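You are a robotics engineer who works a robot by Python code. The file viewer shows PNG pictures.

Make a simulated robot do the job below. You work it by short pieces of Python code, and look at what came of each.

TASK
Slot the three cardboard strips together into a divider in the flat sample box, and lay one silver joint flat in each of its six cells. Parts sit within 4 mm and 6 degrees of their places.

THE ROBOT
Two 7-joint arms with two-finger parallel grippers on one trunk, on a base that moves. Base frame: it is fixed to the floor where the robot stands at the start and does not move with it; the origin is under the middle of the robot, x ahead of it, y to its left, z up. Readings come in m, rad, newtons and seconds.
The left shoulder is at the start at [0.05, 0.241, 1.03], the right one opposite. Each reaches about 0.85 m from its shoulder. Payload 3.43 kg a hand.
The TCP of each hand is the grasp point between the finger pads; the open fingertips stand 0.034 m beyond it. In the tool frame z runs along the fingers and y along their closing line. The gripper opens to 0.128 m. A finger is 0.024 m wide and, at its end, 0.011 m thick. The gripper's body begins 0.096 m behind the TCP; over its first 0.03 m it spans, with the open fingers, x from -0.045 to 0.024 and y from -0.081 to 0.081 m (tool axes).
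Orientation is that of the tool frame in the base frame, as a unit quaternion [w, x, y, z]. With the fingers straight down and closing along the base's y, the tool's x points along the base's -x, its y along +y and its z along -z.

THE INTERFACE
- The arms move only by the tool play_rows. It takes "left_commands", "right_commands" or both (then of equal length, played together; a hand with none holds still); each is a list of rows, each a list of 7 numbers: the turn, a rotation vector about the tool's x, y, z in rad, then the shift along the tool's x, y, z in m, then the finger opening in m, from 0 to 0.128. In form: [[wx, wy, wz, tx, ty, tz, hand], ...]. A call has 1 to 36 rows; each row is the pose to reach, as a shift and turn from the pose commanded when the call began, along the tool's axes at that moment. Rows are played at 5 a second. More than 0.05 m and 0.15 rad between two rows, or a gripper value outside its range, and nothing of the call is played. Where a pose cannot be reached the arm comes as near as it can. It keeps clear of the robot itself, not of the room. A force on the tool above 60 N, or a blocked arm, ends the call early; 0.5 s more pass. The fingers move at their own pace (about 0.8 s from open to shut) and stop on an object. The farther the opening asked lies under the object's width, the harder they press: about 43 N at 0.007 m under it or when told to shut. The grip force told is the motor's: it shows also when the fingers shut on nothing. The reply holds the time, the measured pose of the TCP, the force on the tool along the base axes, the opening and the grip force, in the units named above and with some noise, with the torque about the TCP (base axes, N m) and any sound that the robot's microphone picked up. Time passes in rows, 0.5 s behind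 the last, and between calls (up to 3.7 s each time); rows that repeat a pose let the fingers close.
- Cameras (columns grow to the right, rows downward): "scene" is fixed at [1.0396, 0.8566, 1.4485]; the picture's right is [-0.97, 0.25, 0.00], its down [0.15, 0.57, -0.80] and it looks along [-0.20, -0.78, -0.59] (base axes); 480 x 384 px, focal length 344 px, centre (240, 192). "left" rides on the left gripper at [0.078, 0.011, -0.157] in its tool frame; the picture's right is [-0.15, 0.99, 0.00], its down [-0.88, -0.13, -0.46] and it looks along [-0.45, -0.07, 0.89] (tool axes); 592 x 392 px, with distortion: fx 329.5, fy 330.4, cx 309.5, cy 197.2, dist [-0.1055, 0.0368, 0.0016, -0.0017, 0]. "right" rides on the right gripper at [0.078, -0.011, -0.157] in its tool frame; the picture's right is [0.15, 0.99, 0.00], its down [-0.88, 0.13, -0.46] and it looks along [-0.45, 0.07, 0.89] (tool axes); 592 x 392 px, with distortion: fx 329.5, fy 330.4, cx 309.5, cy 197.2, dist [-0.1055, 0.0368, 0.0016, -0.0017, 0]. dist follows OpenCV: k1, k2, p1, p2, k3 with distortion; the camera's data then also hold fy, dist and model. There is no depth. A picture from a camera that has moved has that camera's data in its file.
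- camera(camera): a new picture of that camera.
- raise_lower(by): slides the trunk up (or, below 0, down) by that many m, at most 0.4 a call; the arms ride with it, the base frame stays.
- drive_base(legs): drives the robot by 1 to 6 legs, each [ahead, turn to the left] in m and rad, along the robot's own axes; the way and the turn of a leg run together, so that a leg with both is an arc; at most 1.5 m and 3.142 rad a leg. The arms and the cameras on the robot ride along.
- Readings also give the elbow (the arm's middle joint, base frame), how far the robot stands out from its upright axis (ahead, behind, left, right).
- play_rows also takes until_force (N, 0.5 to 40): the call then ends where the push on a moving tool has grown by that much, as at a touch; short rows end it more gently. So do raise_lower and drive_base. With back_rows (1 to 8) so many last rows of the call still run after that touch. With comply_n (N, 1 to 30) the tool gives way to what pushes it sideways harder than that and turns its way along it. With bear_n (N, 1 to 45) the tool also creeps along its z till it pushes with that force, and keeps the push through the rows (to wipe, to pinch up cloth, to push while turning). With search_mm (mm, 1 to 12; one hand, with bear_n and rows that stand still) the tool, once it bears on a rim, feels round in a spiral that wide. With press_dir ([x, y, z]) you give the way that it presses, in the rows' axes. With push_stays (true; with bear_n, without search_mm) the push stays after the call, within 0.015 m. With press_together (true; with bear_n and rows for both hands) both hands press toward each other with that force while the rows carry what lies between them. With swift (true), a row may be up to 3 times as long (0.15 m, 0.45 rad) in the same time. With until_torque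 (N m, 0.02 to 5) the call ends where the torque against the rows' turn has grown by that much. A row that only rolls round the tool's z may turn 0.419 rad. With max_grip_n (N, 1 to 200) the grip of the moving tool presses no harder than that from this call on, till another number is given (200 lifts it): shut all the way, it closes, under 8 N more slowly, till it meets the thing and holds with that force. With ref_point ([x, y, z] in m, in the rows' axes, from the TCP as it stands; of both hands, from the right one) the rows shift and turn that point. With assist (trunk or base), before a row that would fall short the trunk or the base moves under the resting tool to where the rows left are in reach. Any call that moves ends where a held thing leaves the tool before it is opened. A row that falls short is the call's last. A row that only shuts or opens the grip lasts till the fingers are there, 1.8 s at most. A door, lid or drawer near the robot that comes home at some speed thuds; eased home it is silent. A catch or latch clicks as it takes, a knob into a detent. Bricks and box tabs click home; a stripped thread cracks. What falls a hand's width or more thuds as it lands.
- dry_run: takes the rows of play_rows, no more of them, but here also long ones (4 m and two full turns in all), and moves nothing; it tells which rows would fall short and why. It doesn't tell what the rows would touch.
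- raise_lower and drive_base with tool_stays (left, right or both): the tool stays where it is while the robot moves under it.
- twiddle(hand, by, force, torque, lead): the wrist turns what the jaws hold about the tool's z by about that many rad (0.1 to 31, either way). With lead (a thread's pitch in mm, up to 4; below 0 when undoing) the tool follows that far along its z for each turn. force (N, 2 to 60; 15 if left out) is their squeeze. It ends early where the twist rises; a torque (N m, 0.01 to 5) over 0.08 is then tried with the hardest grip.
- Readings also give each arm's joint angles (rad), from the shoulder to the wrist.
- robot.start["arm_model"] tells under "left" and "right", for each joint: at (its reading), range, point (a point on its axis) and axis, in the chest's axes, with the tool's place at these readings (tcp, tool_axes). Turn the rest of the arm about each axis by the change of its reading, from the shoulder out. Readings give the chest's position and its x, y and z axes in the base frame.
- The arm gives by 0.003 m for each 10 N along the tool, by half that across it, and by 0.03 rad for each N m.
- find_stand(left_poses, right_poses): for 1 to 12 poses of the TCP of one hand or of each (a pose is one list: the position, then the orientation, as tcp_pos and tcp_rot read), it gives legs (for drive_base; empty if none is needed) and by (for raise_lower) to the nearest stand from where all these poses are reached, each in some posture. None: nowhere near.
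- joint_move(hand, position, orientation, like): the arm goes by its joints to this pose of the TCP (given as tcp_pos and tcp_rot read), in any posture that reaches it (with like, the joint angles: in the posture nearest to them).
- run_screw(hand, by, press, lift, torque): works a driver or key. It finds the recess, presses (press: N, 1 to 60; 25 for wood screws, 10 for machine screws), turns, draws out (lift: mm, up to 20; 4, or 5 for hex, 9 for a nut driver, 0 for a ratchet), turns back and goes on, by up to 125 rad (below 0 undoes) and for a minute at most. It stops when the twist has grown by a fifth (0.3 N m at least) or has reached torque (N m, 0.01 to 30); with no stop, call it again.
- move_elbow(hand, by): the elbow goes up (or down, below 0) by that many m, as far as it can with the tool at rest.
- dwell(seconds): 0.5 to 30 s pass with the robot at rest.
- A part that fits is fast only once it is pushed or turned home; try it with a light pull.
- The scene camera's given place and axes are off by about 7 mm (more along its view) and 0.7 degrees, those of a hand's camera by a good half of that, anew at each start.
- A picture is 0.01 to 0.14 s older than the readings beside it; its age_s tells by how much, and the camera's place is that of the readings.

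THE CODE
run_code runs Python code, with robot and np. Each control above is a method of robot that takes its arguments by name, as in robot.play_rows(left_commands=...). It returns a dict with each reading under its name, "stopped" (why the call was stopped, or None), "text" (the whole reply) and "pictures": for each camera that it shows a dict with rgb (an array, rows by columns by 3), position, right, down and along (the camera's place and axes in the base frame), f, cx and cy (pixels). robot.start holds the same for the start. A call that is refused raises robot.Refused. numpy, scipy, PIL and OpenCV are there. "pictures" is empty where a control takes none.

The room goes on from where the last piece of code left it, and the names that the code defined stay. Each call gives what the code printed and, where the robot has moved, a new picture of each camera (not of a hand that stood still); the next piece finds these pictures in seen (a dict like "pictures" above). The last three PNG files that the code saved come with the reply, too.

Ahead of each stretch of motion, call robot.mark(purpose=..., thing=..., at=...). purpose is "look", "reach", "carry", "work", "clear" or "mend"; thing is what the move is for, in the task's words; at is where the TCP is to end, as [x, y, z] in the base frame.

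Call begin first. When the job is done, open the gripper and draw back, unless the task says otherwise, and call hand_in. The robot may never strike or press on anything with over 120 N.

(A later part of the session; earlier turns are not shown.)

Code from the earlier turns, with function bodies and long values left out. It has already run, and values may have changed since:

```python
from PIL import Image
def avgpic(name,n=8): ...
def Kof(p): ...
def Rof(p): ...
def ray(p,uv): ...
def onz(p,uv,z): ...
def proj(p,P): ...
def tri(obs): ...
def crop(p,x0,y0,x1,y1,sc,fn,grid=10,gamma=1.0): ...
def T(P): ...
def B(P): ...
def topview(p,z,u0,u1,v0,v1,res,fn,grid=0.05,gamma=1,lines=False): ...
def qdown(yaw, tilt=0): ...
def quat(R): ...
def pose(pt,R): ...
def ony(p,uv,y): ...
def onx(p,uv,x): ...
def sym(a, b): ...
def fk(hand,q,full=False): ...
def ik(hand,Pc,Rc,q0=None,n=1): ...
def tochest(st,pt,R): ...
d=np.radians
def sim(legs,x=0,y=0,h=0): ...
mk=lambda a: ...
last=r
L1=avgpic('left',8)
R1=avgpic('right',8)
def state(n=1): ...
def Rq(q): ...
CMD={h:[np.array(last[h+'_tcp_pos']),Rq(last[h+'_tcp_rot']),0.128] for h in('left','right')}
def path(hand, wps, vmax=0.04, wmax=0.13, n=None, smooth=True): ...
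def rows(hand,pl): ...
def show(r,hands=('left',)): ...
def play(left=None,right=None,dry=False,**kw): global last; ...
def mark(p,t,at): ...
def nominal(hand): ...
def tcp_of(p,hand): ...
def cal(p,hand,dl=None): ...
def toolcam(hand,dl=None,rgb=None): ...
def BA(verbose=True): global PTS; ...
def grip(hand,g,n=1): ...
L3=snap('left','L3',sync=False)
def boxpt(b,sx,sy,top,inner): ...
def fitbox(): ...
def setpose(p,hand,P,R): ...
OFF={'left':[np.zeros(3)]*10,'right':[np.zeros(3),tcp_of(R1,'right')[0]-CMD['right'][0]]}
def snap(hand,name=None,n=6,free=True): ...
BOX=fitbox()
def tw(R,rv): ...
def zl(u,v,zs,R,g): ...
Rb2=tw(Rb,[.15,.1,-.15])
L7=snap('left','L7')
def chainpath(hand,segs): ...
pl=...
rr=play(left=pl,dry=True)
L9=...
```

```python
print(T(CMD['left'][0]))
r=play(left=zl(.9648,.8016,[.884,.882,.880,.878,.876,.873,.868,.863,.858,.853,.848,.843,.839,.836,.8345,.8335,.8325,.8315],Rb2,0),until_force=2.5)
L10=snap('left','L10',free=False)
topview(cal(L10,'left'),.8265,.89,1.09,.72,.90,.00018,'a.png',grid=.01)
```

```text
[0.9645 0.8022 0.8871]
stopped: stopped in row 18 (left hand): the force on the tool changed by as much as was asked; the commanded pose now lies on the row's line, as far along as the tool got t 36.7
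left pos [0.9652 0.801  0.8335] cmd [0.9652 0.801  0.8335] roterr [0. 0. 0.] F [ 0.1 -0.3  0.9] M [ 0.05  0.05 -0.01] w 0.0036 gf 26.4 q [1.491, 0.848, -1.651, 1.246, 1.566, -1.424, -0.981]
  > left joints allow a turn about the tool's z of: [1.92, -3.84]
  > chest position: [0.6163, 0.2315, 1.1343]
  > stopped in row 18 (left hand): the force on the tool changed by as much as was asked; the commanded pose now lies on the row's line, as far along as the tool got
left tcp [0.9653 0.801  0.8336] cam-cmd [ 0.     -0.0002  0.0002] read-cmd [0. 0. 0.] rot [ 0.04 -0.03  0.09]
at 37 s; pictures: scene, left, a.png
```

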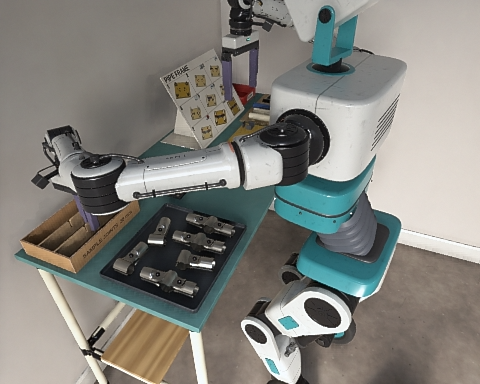

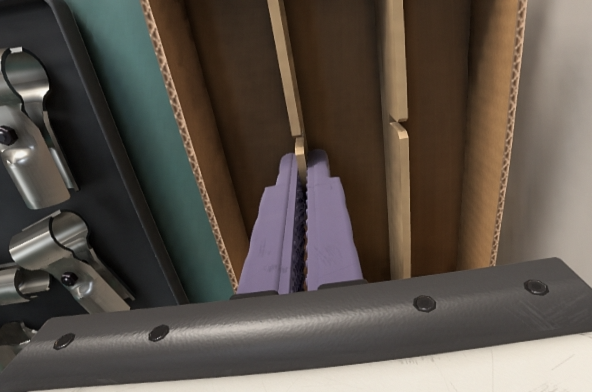

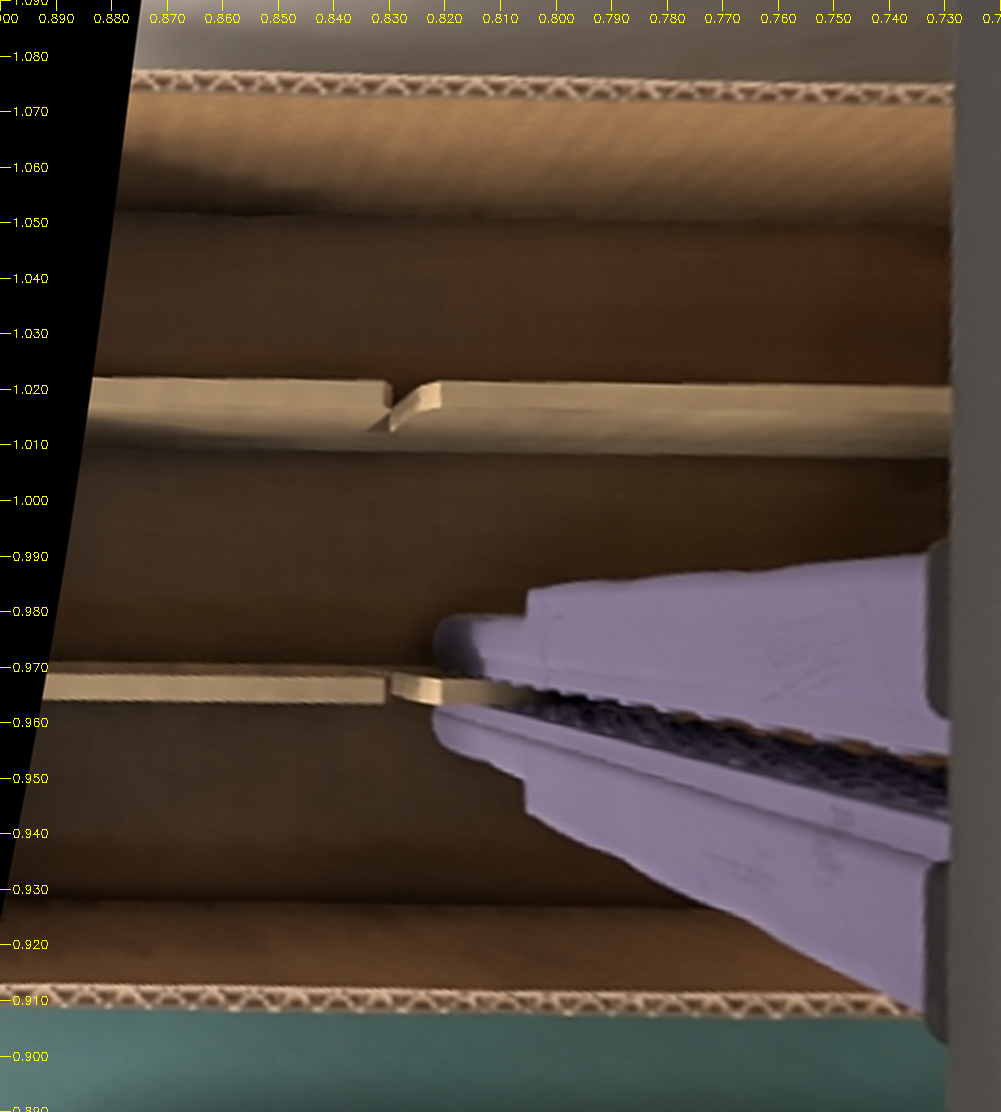

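```python
CMD['left']=[B([.9648,.8016,.8335]),Rb2,0];OFF['left']=[np.zeros(3)]*4
print(T(CMD['right'][0]),T(last['right_tcp_pos']))
_=snap('right',n=1)
def Rax(x,z):
    x=B(x);z=B(z);z=z/np.linalg.norm(z);x=x-z*(x@z);x/=np.linalg.norm(x);return np.array([x,np.cross(z,x),z]).T
Rr=qdown(d(-90.75))
st=(.353,.555,-11.6,1.134)
for nm,RR,RL in [('B',Rax([0,0,1],[0,1,0]),Rax([0,0,-1],[0,-1,0])),('B2',Rax([0,0,1],[0,1,0]),Rax([0,0,1],[0,-1,0])),('A',Rax([-1,0,0],[0,1,0]),Rax([-1,0,0],[0,-1,0])),('A2',Rax([1,0,0],[0,1,0]),Rax([-1,0,0],[0,-1,0]))]:
    print(nm)
    for hand,wps,q in [('right',[((.8357,.4292,.89),Rr,.022),((.8357,.4292,.84),Rr,.022),((.8357,.4292,.89),Rr,.022),((.78,.50,1.03),RR,0)],last['right_joint angles']),('left',[((.9648,.8016,.895),Rb2,.022),((.78,.63,1.05),RL,.03),((.78,.565,1.05),RL,.03),((.992,.825,.93),qdown(0),.03)],last['left_joint angles'])]:
        pl=path(hand,wps,vmax=.1,wmax=.3,smooth=False);q=np.array(q);es=[];qs=[]
        for P,R,g in pl:
            e,q=ik(hand,*tochest(st,T(P),R),q0=q);es.append(e);qs.append(q)
        print(hand,round(max(es),4),np.min(qs,0).round(1),np.max(qs,0).round(1))
        play(**{hand:pl},dry=True)
```

```text
[0.7192 0.3105 1.0783] [0.7192 0.3105 1.0783]
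right tcp [0.7188 0.3108 1.0783] cam-cmd [-0.0004  0.0004  0.    ] read-cmd [ 0.0003 -0.0003  0.    ] rot [ 0.02 -0.01  0.  ]
B
right 0.0 [ 0.8  0.2 -1.6  1.4 -1.6  1.  -1.6] [ 1.8  0.6 -0.9  1.8 -0.8  1.8 -0.6]
11 rows; every row is in reach
left 0.0 [ 0.3  0.8 -1.6  1.1  1.3 -1.8 -1.5] [ 1.6  1.4 -0.4  2.1  2.8 -0.5  0.5]
14 rows; every row is in reach
B2
right 0.0 [ 0.8  0.2 -1.6  1.4 -1.6  1.  -1.6] [ 1.8  0.6 -0.9  1.8 -0.8  1.8 -0.6]
11 rows; every row is in reach
left 0.0 [ 1.5  0.8 -2.1  1.  -1.2 -1.5 -2.7] [ 1.9  1.6 -1.6  2.4  1.5  1.6 -1. ]
19 rows; left hand would fall short: row 12 (row 12: joint 3, 4 at its end (1 is at the shoulder); short by 0.059 m and 5.48 rad; another posture of the arm reaches the last pose; with assist the robot looks for a place from which the rows are in reach)
A
right 0.0 [ 0.8  0.2 -1.6  1.4 -1.7  0.7 -2.8] [ 1.8  0.8 -0.8  2.  -0.8  1.8 -0.6]
13 rows; every row is in reach
left 0.0 [ 0.3  0.8 -1.6  1.1  1.4 -1.8 -0.9] [ 1.6  1.3 -0.5  2.1  2.8 -0.7  0.7]
14 rows; every row is in reach
A2
right 0.0 [ 1.   0.2 -1.6  1.1 -1.6  0.9 -1.6] [ 1.8  0.7 -1.1  1.8 -0.5  1.8  0.2]
13 rows; every row is in reach
left 0.0 [ 0.3  0.8 -1.6  1.1  1.4 -1.8 -0.9] [ 1.6  1.3 -0.5  2.1  2.8 -0.7  0.7]
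14 rows; every row is in reach
at 37 s; pictures: scene
```

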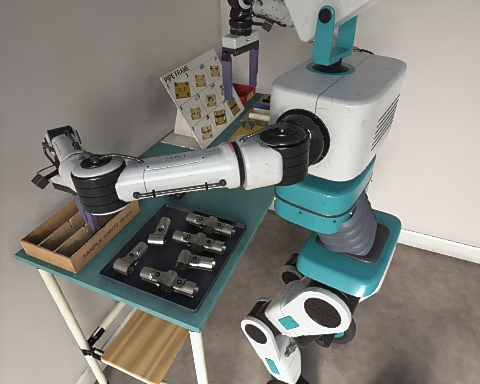

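```python
mark('clear','second long cardboard strip',(.9648,.8016,.91))
r=play(left=grip('left',.022)+zl(.9648,.8016,[.845,.875,.91],Rb2,.022))
L11=snap('left','L11')
topview(cal(L11,'left'),.8265,.89,1.09,.68,.90,.0002,'a.png',grid=.01)
mark('reach','short cardboard strip',(.8357,.4292,.84))
r=play(right=path('right',[((.828,.421,.925),Rr,.022),((.8357,.4292,.885),Rr,.022)]))
R2=snap('right','R2')
topview(cal(R2,'right'),.83,.80,.90,.36,.53,.00015,'b.png',grid=.01)
```

```text
stopped: None t 38.4
left pos [0.9637 0.8028 0.9112] cmd [0.9648 0.8016 0.91  ] roterr [-0.2   0.05  0.06] F [ 0.3 -0.   0.3] M [-0.04  0.01  0.01] w 0.0214 gf 0.0 q [1.606, 0.869, -1.588, 1.274, 1.59, -1.588, -0.976]
  > left joints allow a turn about the tool's z of: [1.92, -3.84]
  > chest position: [0.6164, 0.2314, 1.1344]
left tcp [0.9645 0.802  0.9103] cam-cmd [ 0.0003 -0.0002 -0.0003] read-cmd [-0.0009  0.001   0.001 ] rot [-0.14  0.05  0.11]
stopped: None t 41.6
right pos [0.8369 0.4281 0.8832] cmd [0.8357 0.4292 0.885 ] roterr [-0.1  -0.2  -0.09] F [-0.3 -0.4 -0.5] M [-0.02 -0.02  0.02] w 0.0219 gf 0.1 q [1.658, 0.218, -1.742, 1.374, -1.459, 1.438, -0.618]
  > right joints allow a turn about the tool's z of: [3.665, -2.269]
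  > chest position: [0.6163, 0.2315, 1.1343]
right tcp [0.8366 0.4285 0.8846] cam-cmd [ 0.0013 -0.0008  0.0008] read-cmd [ 0.0007 -0.0007 -0.0016] rot [-0.07 -0.18 -0.1 ]
at 42 s; pictures: scene, right, left, a.png, b.png
```

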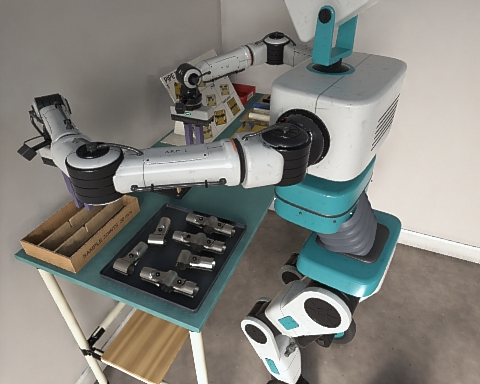

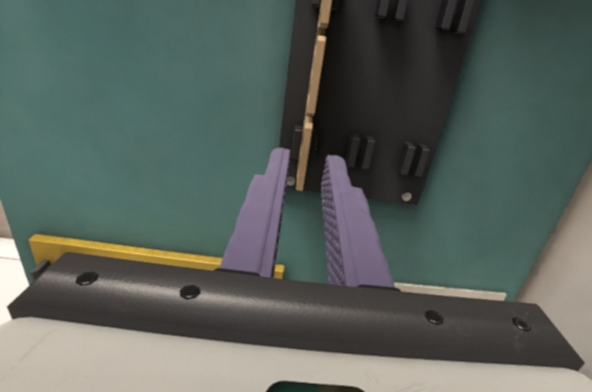

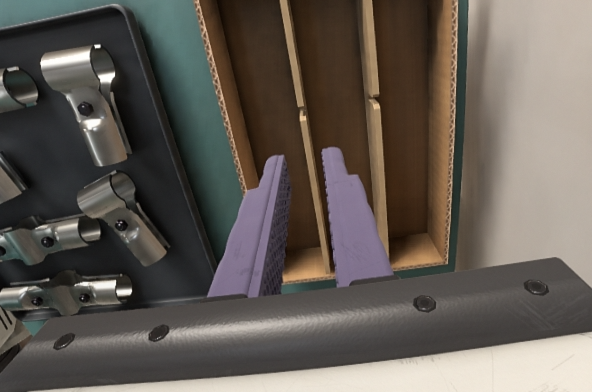

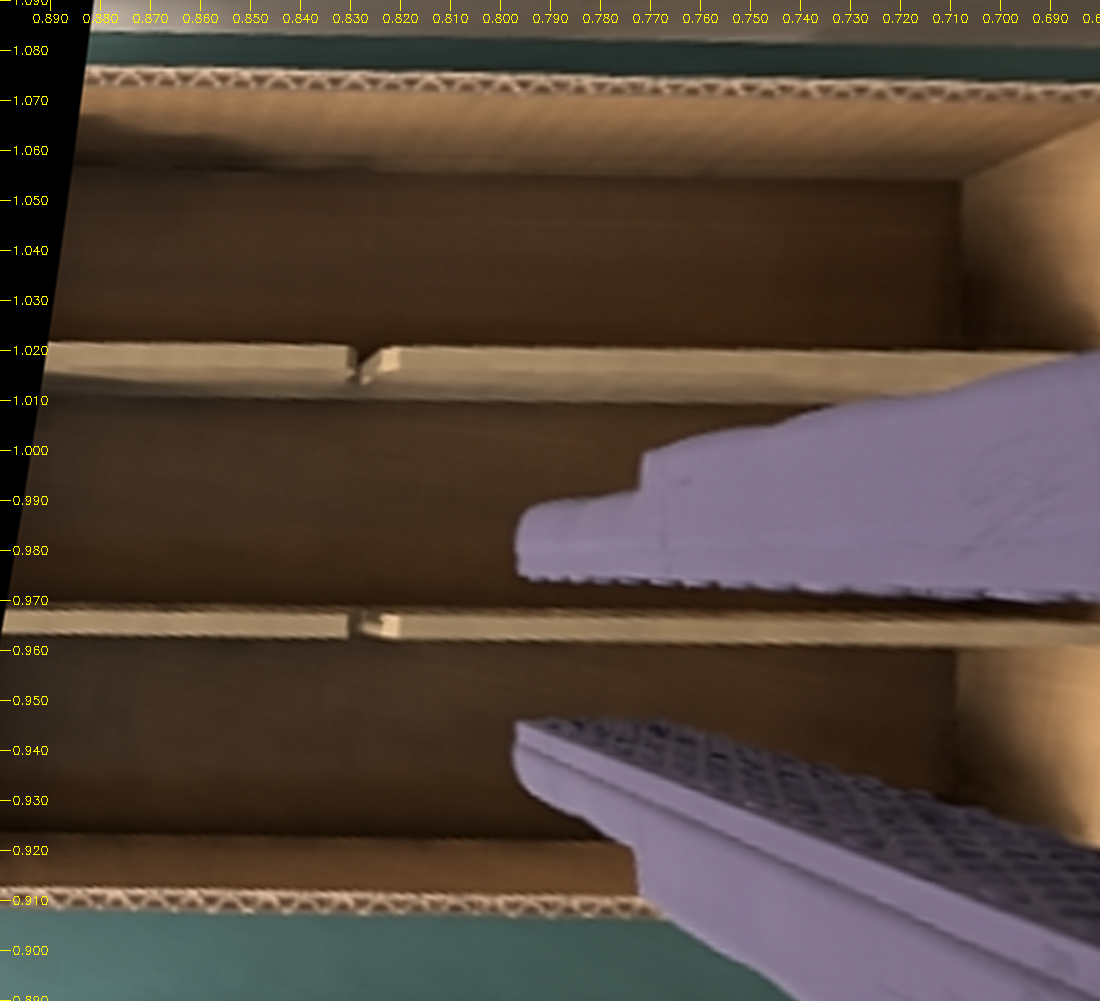

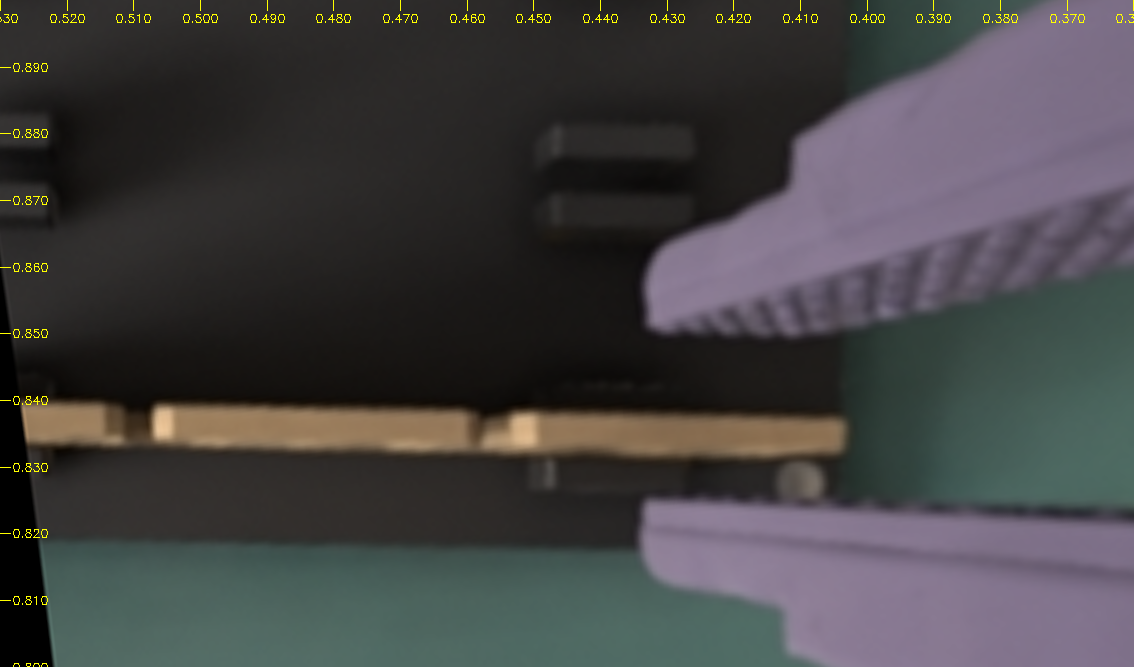

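```python
r=play(right=zl(.8358,.4292,[.875,.858,.847,.842],Rr,.022)+zl(.8358,.4292,[.842],Rr,0),max_grip_n=25)
R3=snap('right','R3')
assert .002<r['right_grip_width']<.006
RR,RL=Rax([0,0,1],[0,1,0]),Rax([0,0,-1],[0,-1,0])
mark('carry','short cardboard strip, to turn it slots down',(.82,.50,1.078))
pr=chainpath('right',[zl(.8358,.4292,[.85,.867,.89],Rr,0),dict(w=[((.82,.50,1.078),RR,0)],n=13)])
pl=path('left',[((.82,.62,1.13),RL,.03)],n=16)
rr=play(left=pl,right=pr,dry=True)
if 'every row' in rr['text']:
    r=play(left=pl,right=pr);print(T(r['left_elbow']),T(r['right_elbow']))
    L12=snap('left','L12');R4=snap('right','R4')
```

```text
stopped: None t 44.3
right pos [0.8351 0.4296 0.8422] cmd [0.8358 0.4292 0.842 ] roterr [-0.1  -0.2  -0.09] F [ 0.4 -0.9  0. ] M [ 0.01 -0.01  0.03] w 0.0038 gf 26.2 q [1.588, 0.204, -1.78, 1.358, -1.513, 1.374, -0.613]
  > right joints allow a turn about the tool's z of: [3.665, -2.269]
  > chest position: [0.6164, 0.2315, 1.1343]
right tcp [0.836  0.4295 0.842 ] cam-cmd [ 0.0014  0.0004 -0.0003] read-cmd [-0.0008  0.0003  0.0002] rot [-0.04 -0.19 -0.07]
16 rows; every row is in reach
stopped: None t 48.1
left pos [0.8207 0.6212 1.131 ] cmd [0.82 0.62 1.13] roterr [-0.29  0.14  0.22] F [-0.5 -0.1 -0.3] M [-0.01  0.01  0.02] w 0.0308 gf 0.1 q [0.902, 1.29, -0.813, 1.948, 2.862, -0.794, -1.342]
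right pos [0.8193 0.501  1.0781] cmd [0.82  0.5   1.078] roterr [ 0.04 -0.11 -0.03] F [-0.1 -0.9  0.7] M [-0.01  0.    0.  ] w 0.0038 gf 26.2 q [1.073, 0.538, -0.997, 1.508, -0.616, 1.004, -1.278]
  > left joints allow a turn about the tool's z of: [2.269, -4.189]
  > right joints allow a turn about the tool's z of: [5.236, -1.92]
  > chest position: [0.6164, 0.2314, 1.1342]
[0.5972 1.0513 1.0807] [0.5648 0.1161 1.0107]
left tcp [0.8206 0.6204 1.13  ] cam-cmd [ 0.0013  0.0001 -0.0009] read-cmd [0.0005 0.001  0.001 ] rot [-0.23  0.17  0.2 ]
right tcp [0.8198 0.5    1.0781] cam-cmd [-0.0002 -0.0008  0.0002] read-cmd [-0.0006  0.001   0.0001] rot [ 0.06 -0.14 -0.05]
at 48 s; pictures: scene, right, left
```

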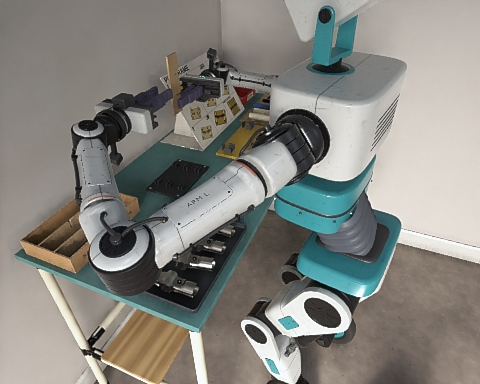

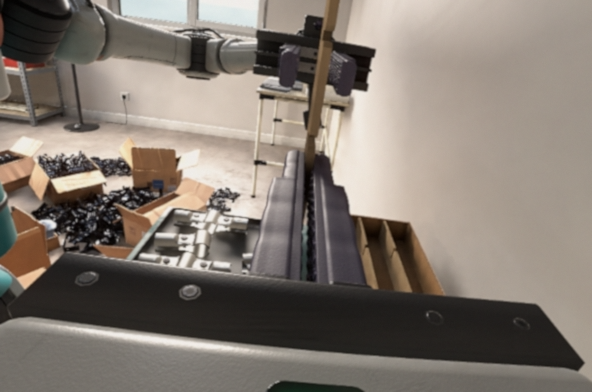

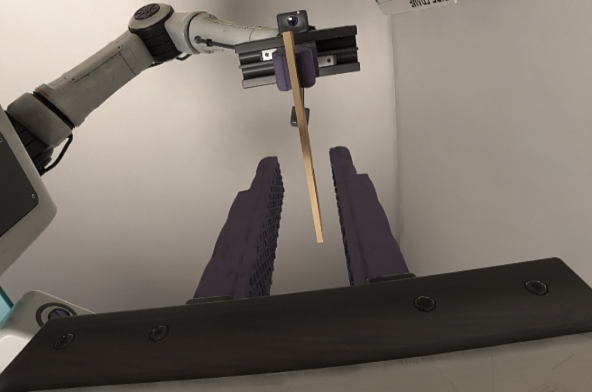

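```python
Image.fromarray(np.hstack([crop(L12,270,15,310,55,12,'t.png',5),crop(L12,300,220,340,260,12,'t.png',5)])).save('t.png')
c=cal(L12,'left')
X=onz(cal(R2,'right'),[(0,0)],.83)
ends=[R4['P']+R4['R']@(R3['R'].T@(B(p)-R3['P'])) for p in([.835,.4028,.7842],[.8376,.5603,.7842])]
print(T(ends),proj(c,ends))
print((np.array(ends)-L12['P'])@L12['R'])
play(left=path('left',[((.82,.566,1.13),RL,.022)],vmax=.02),dry=True);
```

```text
[[0.819  0.5579 1.0515]
 [0.819  0.5576 1.209 ]] [[282.819   30.9342]
 [318.8192 246.337 ]]
[[ 0.0788 -0.0016  0.0622]
 [-0.0788 -0.0021  0.0631]]
4 rows; every row is in reach
at 48 s; pictures: scene, t.png
```

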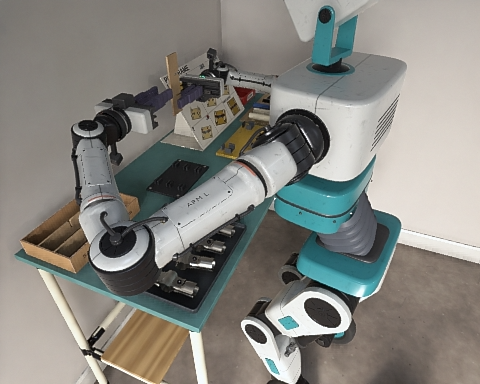

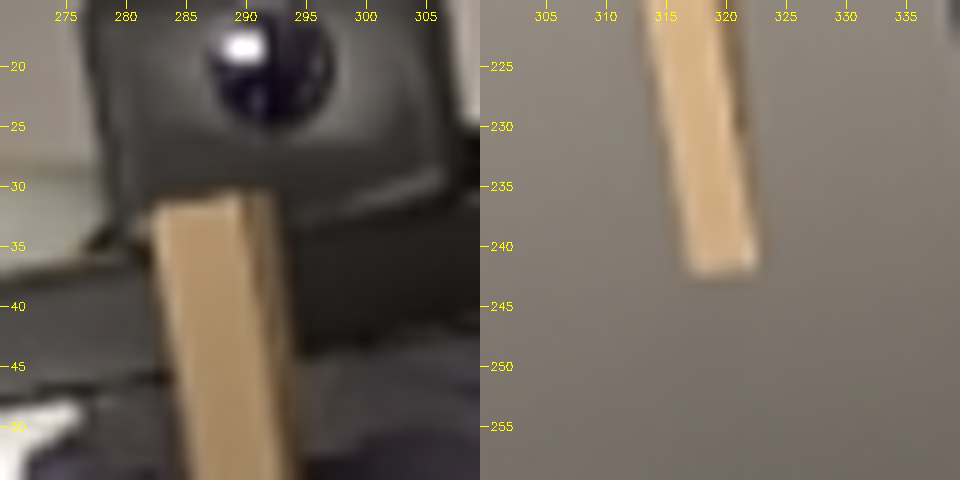

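```python
Image.fromarray(np.hstack([crop(R3,280,0,360,180,6,'t.png',10),crop(R4,280,0,360,180,6,'t.png',10,gamma=.7)])).save('t.png')
def onu(p,uv,uu):
    r=T(ray(p,uv));o=T(p['position']);return o+r*((uu-o[0])/r[:,0])[:,None]
print(onu(cal(L3,'left'),[(136.5,58.7),(95.5,66.4)],.8398))
print(onu(cal(R1,'right'),[(476.7,166.4),(490.5,178.5),(374.3,170.4),(379.3,184)],.8345))
print(onu(cal(R1,'right'),[(500.5,192),(515,205.5),(342.6,197.8),(345.4,214)],.879))
S12=avgpic('scene',10);crop(S12,140,40,220,125,12,'a.png',5)
print(proj(cal(S12,'scene'),ends))
```

```text
[[0.8398 0.5601 0.788 ]
 [0.8398 0.56   0.8298]]
[[0.8345 0.5601 0.7853]
 [0.8345 0.5594 0.8302]
 [0.8345 0.4041 0.7798]
 [0.8345 0.4025 0.8282]]
[[0.879  0.6052 0.7883]
 [0.879  0.6042 0.8325]
 [0.879  0.3555 0.7775]
 [0.879  0.355  0.8282]]
[[173.1786 115.5691]
 [165.8406  55.9518]]
at 48 s; pictures: t.png, a.png
```

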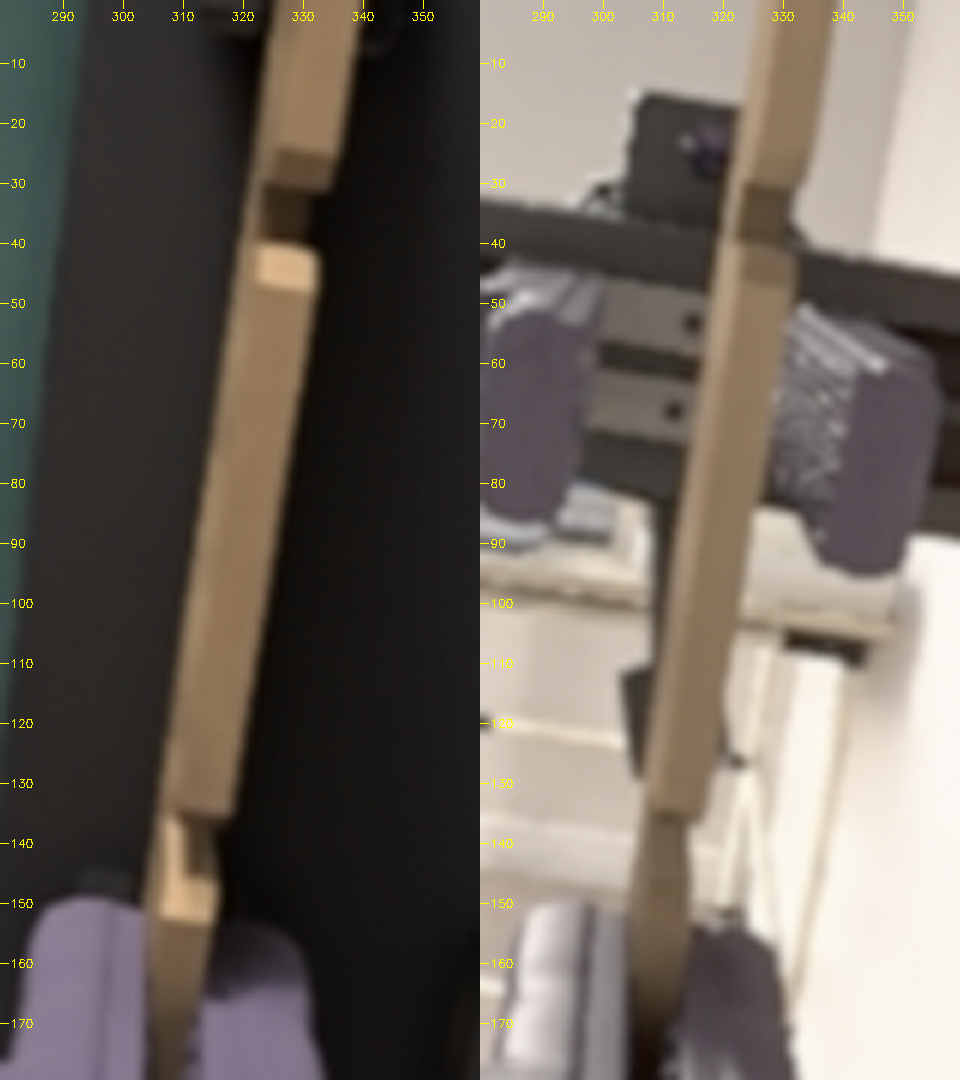

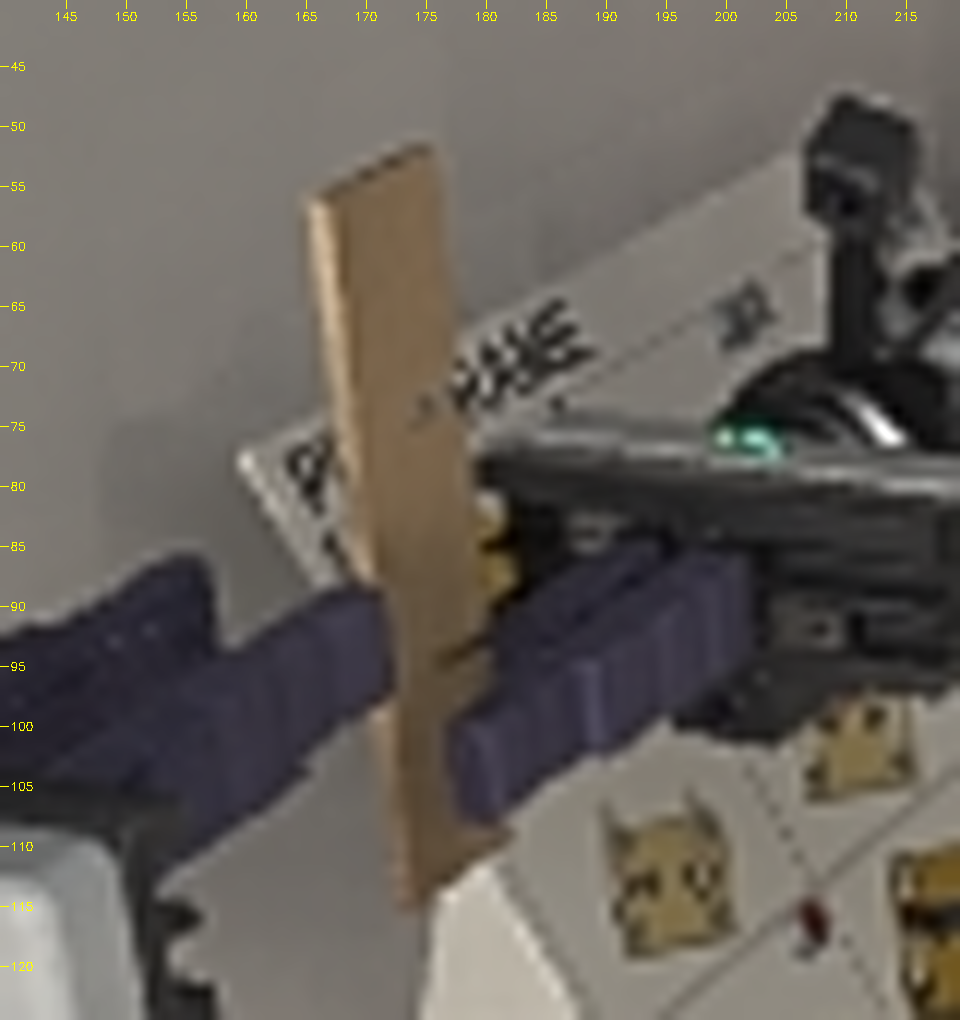

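```python
mark('reach','short cardboard strip, plain edge',(.82,.564,1.13))
pl=path('left',[((.82,.564,1.13),RL,.022)],vmax=.02);pl+=[(pl[-1][0],RL,0.)]
r=play(left=pl,max_grip_n=30)
show(r,('right',))
assert r['stopped'] is None and .002<r['left_grip_width']<.006
L13=snap('left','L13');R5=snap('right','R5')
mark('clear','short cardboard strip',(.82,.45,1.078))
r=play(right=grip('right',.03)+path('right',[((.82,.45,1.078),RR,.03)],n=2)[0:0]+[(B([.82,v_,1.078]),RR,.03) for v_ in(.487,.465,.45)])
L14=snap('left','L14');R6=snap('right','R6')
```

```text
stopped: None t 50.4
left pos [0.8197 0.5628 1.1309] cmd [0.82  0.564 1.13 ] roterr [-0.25  0.04  0.33] F [0.2 0.6 0.3] M [-0.03 -0.03 -0.07] w 0.0037 gf 43.2 q [0.857, 1.08, -0.705, 1.981, 2.539, -0.698, -1.079]
  > left joints allow a turn about the tool's z of: [2.269, -4.363]
  > chest position: [0.6166, 0.2312, 1.1335]
stopped: None t 50.4
right pos [0.8192 0.501  1.0781] cmd [0.8199 0.5    1.078 ] roterr [ 0.   -0.18  0.04] F [-0.5 -0.8 -0.2] M [-0.03  0.06  0.01] w 0.0038 gf 26.5 q [1.075, 0.538, -0.998, 1.508, -0.616, 1.005, -1.276]
  > left joints allow a turn about the tool's z of: [2.269, -4.363]
  > chest position: [0.6166, 0.2312, 1.1335]
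left tcp [0.8204 0.5636 1.1301] cam-cmd [ 0.0016 -0.0002 -0.0005] read-cmd [-0.0004 -0.001   0.0009] rot [-0.25 -0.02  0.28]
right tcp [0.8197 0.5001 1.0781] cam-cmd [-0.0002 -0.0008  0.0001] read-cmd [-0.0007  0.001   0.    ] rot [-0.01 -0.16  0.01]
stopped: None t 52.3
right pos [0.8195 0.4497 1.0763] cmd [0.82  0.45  1.078] roterr [ 0.    0.   -0.14] F [0.4 0.8 0.6] M [0.01 0.01 0.03] w 0.03 gf 0.0 q [1.054, 0.62, -0.944, 1.473, -0.574, 1.121, -1.307]
  > right joints allow a turn about the tool's z of: [5.236, -1.92]
  > chest position: [0.6167, 0.2312, 1.1335]
left tcp [0.8205 0.5636 1.1301] cam-cmd [ 0.0016 -0.     -0.0006] read-cmd [-0.0005 -0.0007  0.0007] rot [-0.28 -0.09  0.27]
right tcp [0.8198 0.4497 1.0775] cam-cmd [-0.0001 -0.0008 -0.0002] read-cmd [-0.0005 -0.0002 -0.0016] rot [ 0.04 -0.02 -0.16]
at 52 s; pictures: scene, right, left
```

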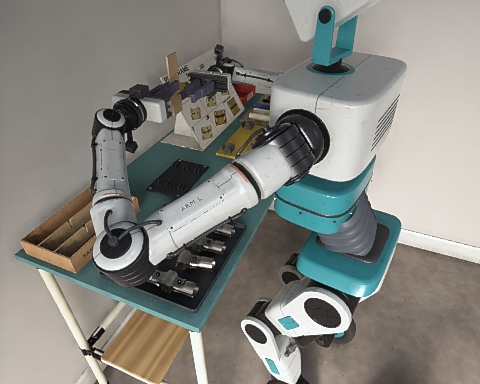

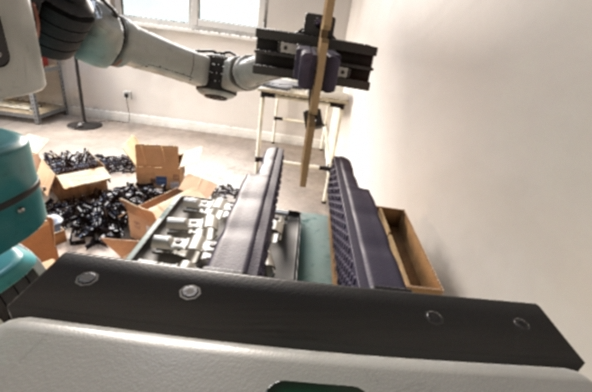

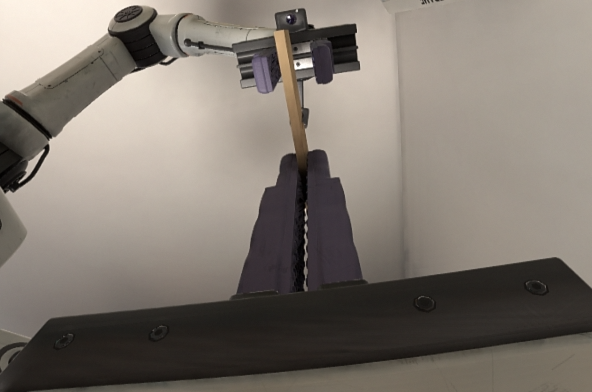

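```python
Rs_=qdown(d(-.8))
mark('carry','short cardboard strip',(.9918,.825,.888))
pl=path('left',[((.975,.80,.95),Rs_,0),((.9918,.825,.91),Rs_,0),((.9918,.825,.888),Rs_,0)],wmax=.135)
rr=play(left=pl,dry=True)
if 'every row' in rr['text']:
    r=play(left=pl)
    L15=snap('left','L15')
    topview(cal(L15,'left'),.8265,.89,1.09,.74,.91,.00018,'a.png',grid=.01)
    crop(L15,245,0,365,200,6,'b.png',10,gamma=.8)
```

```text
19 rows; every row is in reach
stopped: None t 56.5
left pos [0.9902 0.8262 0.8879] cmd [0.9918 0.825  0.888 ] roterr [-0.25  0.04  0.19] F [ 0.4  0.2 -0.1] M [-0.03  0.02 -0.01] w 0.0036 gf 26.3 q [1.435, 0.82, -1.354, 1.1, 1.44, -1.628, 0.457]
  > left joints allow a turn about the tool's z of: [3.316, -2.443]
  > chest position: [0.6168, 0.2319, 1.1345]
left tcp [0.9913 0.8253 0.8874] cam-cmd [-0.0003  0.0001 -0.0021] read-cmd [-0.0014  0.0011  0.0001] rot [-0.27  0.05  0.17]
at 56 s; pictures: scene, right, left, a.png, b.png
```

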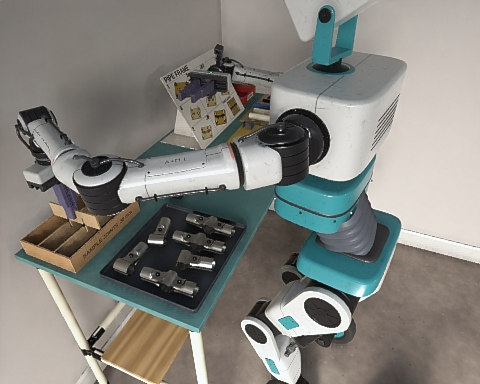

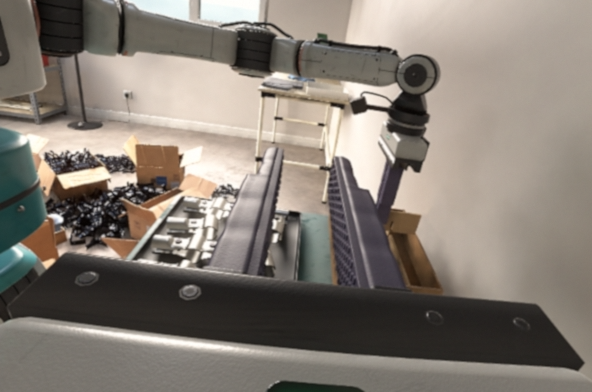

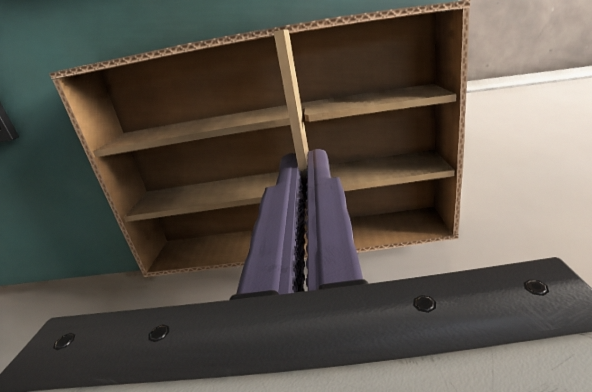

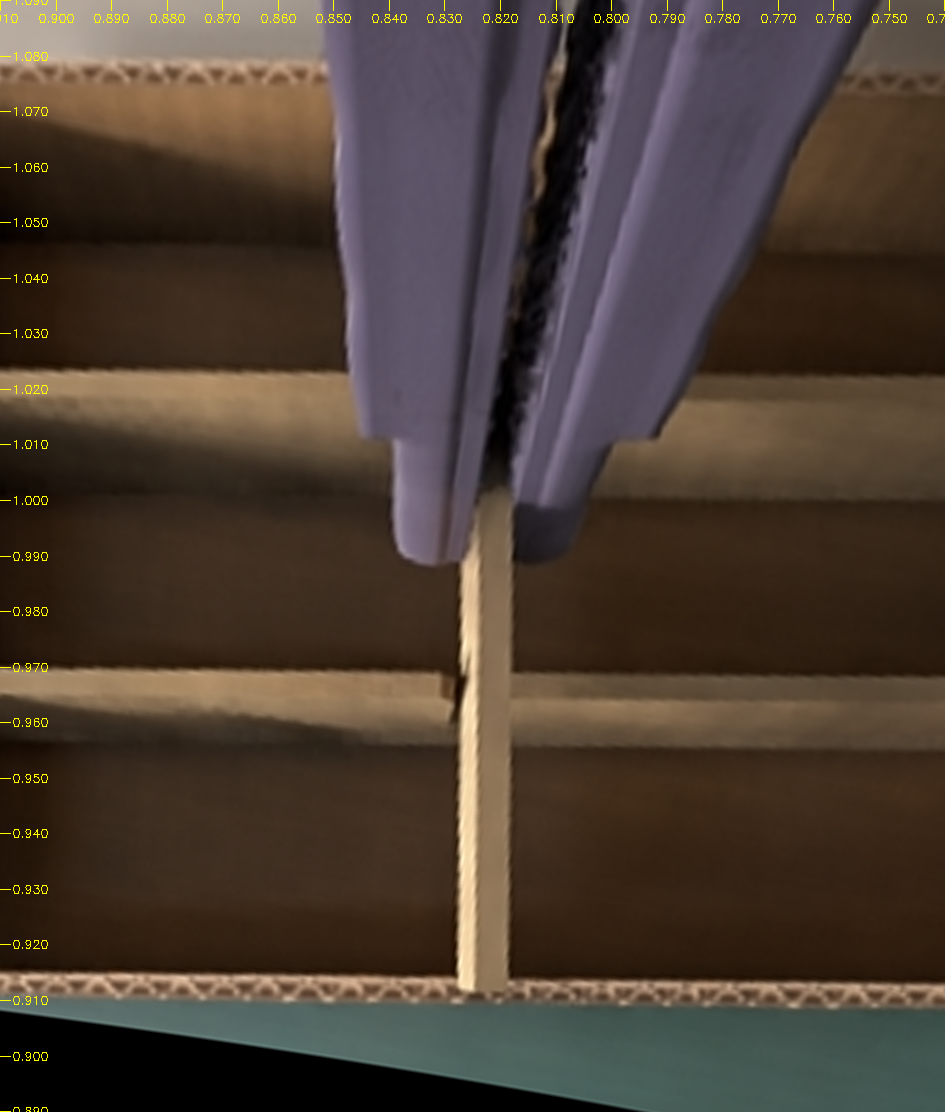

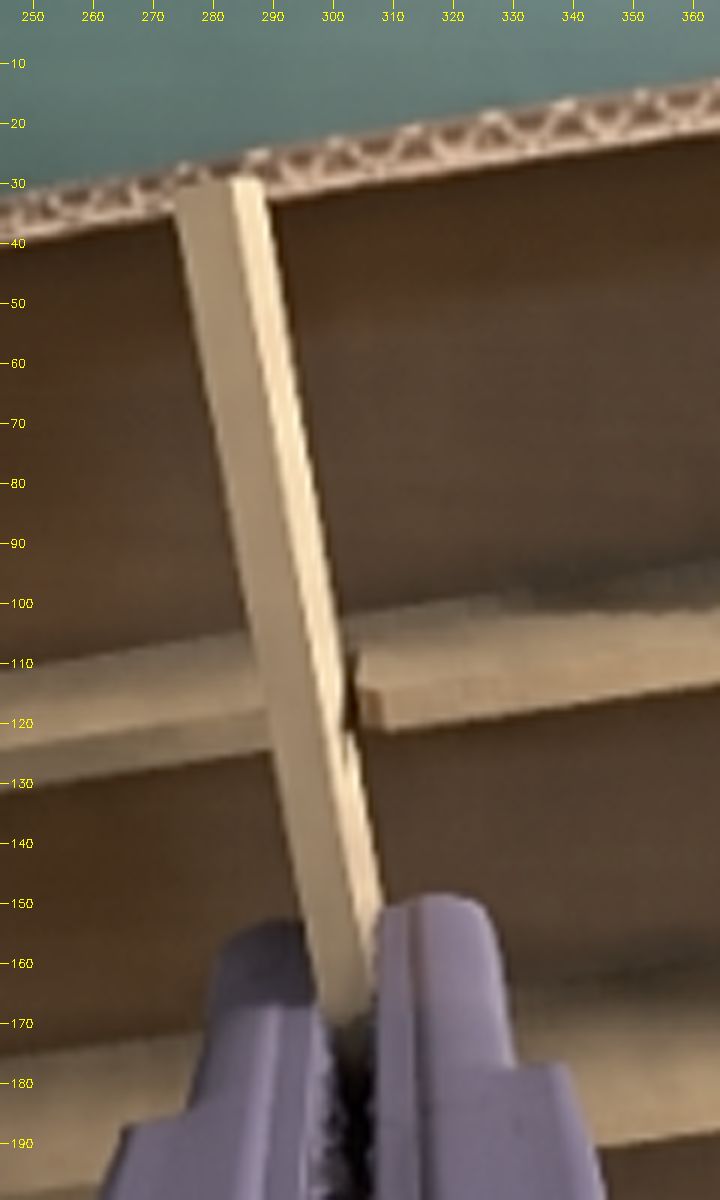

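```python
c0_=T(CMD['left'][0]);print(c0_)
US,VS=c0_[0]+.0028,c0_[1]
mark('work','short cardboard strip into the slots',(US,VS,.834))
r=play(left=zl(US,VS,[.886,.8835,.8815,.8795,.8775,.8755,.8735,.871,.868,.864,.86,.856,.852,.848,.844,.841,.838,.8365,.835,.834,.833,.832],Rs_,0),until_force=4)
L16=snap('left','L16',free=False)
topview(cal(L16,'left'),.8265,.89,1.09,.66,.95,.00022,'a.png',grid=.01)
S16=avgpic('scene',8);crop(S16,10,165,150,285,9,'b.png',5)
```

```text
[0.9917 0.8251 0.8878]
stopped: stopped in row 22 (left hand): the force on the tool changed by as much as was asked; the commanded pose now lies on the row's line, as far along as the tool got t 61.4
left pos [0.9945 0.8232 0.8368] cmd [0.9945 0.8232 0.8368] roterr [0. 0. 0.] F [-0.5  0.1  0.9] M [ 0.02 -0.03  0.  ] w 0.0036 gf 26.6 q [1.342, 0.796, -1.354, 1.059, 1.408, -1.529, 0.44]
  > left joints allow a turn about the tool's z of: [3.316, -2.618]
  > chest position: [0.6167, 0.2319, 1.1345]
  > stopped in row 22 (left hand): the force on the tool changed by as much as was asked; the commanded pose now lies on the row's line, as far along as the tool got
left tcp [0.9942 0.8239 0.8359] cam-cmd [-0.0006  0.0015 -0.0017] read-cmd [0. 0. 0.] rot [0.03 0.07 0.01]
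at 61 s; pictures: scene, right, left, a.png, b.png
```

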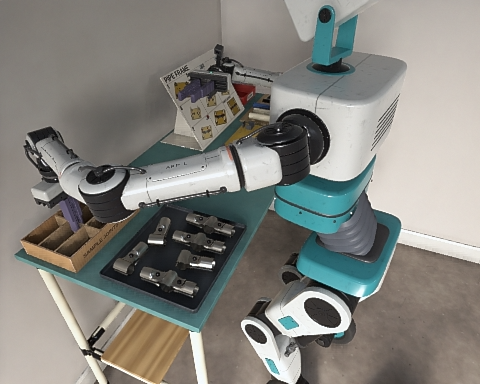

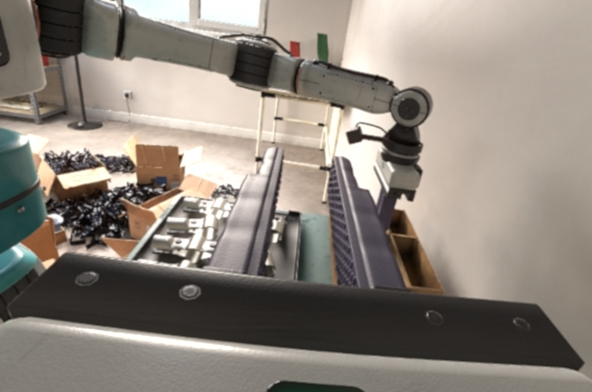

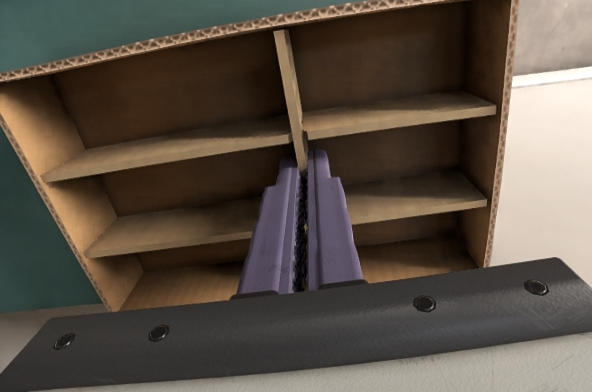

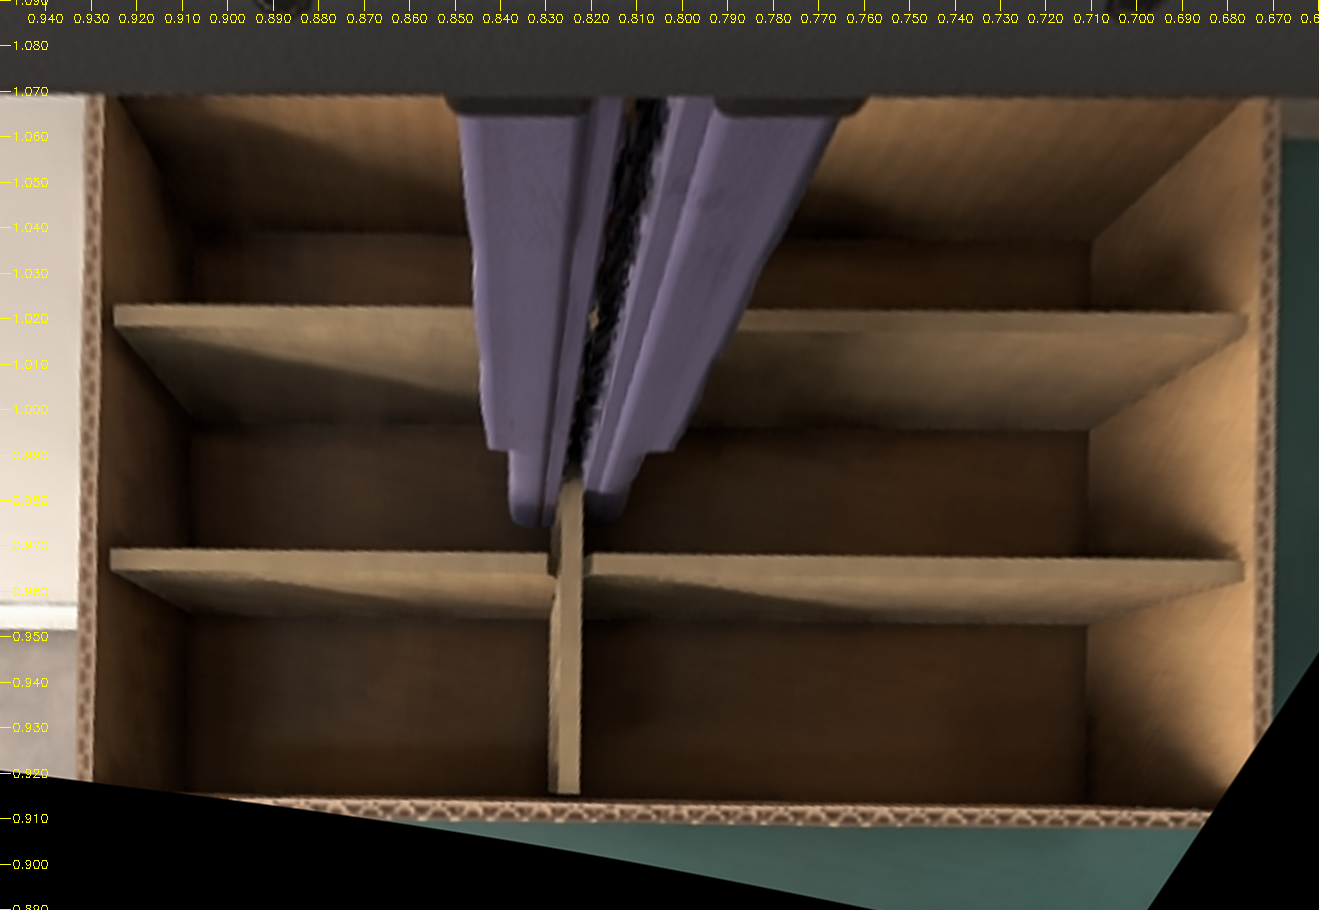

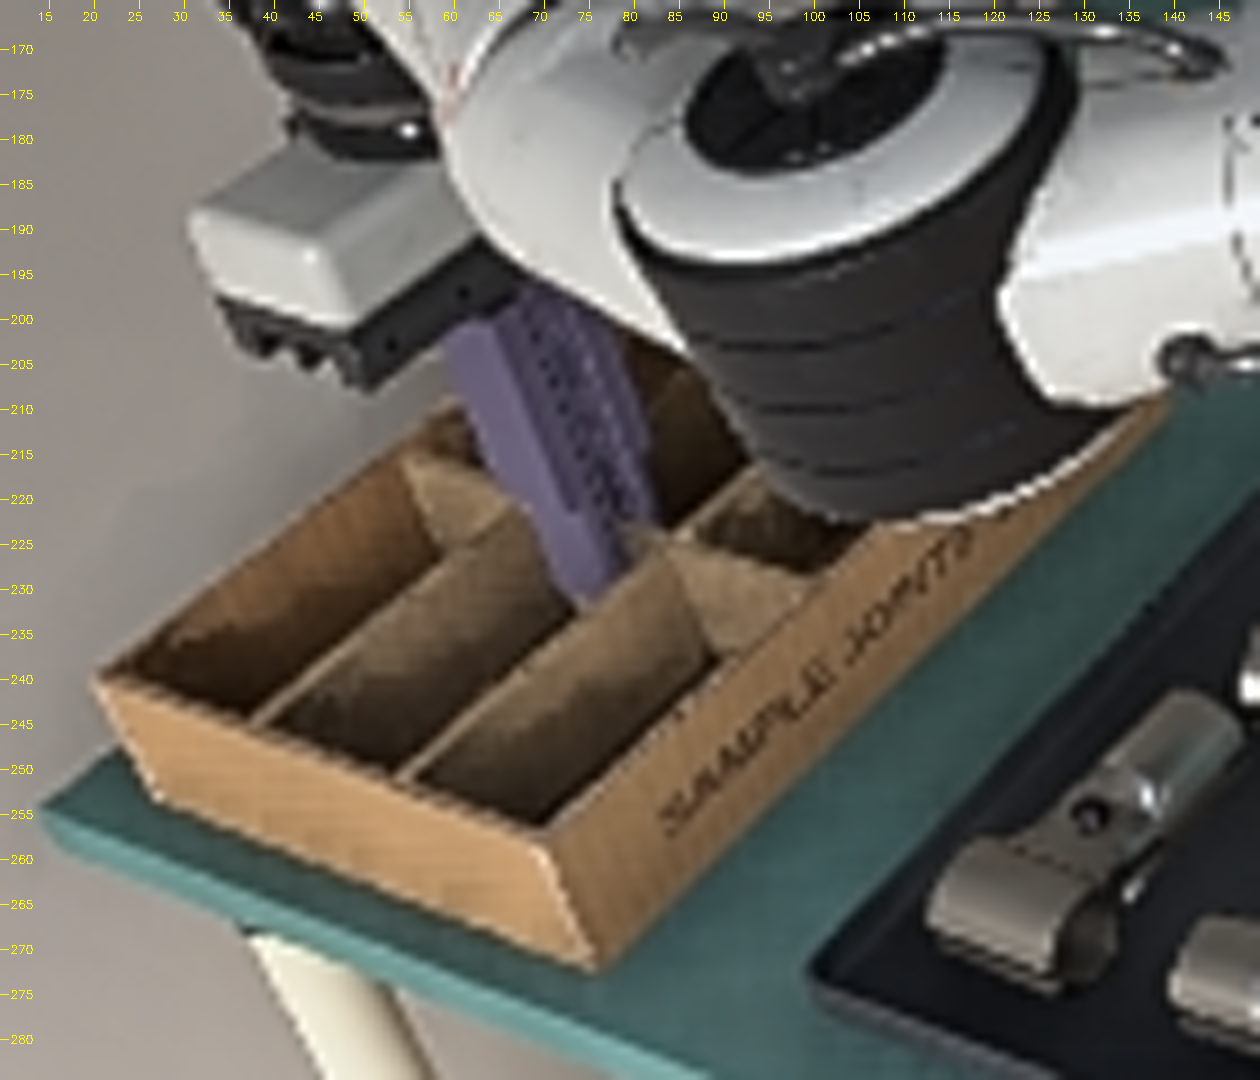

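```python
CMD['left']=[B([US,VS,.8355]),Rs_,0]
r=play(left=zl(US,VS,[.834,.8325,.8315,.8315],Rs_,0),until_force=14)
crop(L11,0,20,190,320,4.3,'a.png',10,gamma=.8)
topview(cal(L1,'left'),.798,.58,.85,.62,.94,.00025,'b.png',grid=.01,gamma=.8)
crop(L9,0,35,170,290,5,'c.png',10,gamma=.8)
```

```text
stopped: None t 62.4
left pos [0.9945 0.8232 0.8368] cmd [0.9945 0.8251 0.8315] roterr [-0.36 -0.36  0.04] F [-1.9  0.1  7. ] M [0.02 0.08 0.01] w 0.0036 gf 26.0 q [1.34, 0.792, -1.353, 1.052, 1.408, -1.529, 0.438]
  > left joints allow a turn about the tool's z of: [3.316, -2.618]
  > chest position: [0.6153, 0.2316, 1.1351]
at 62 s; pictures: scene, right, a.png, b.png, c.png
```

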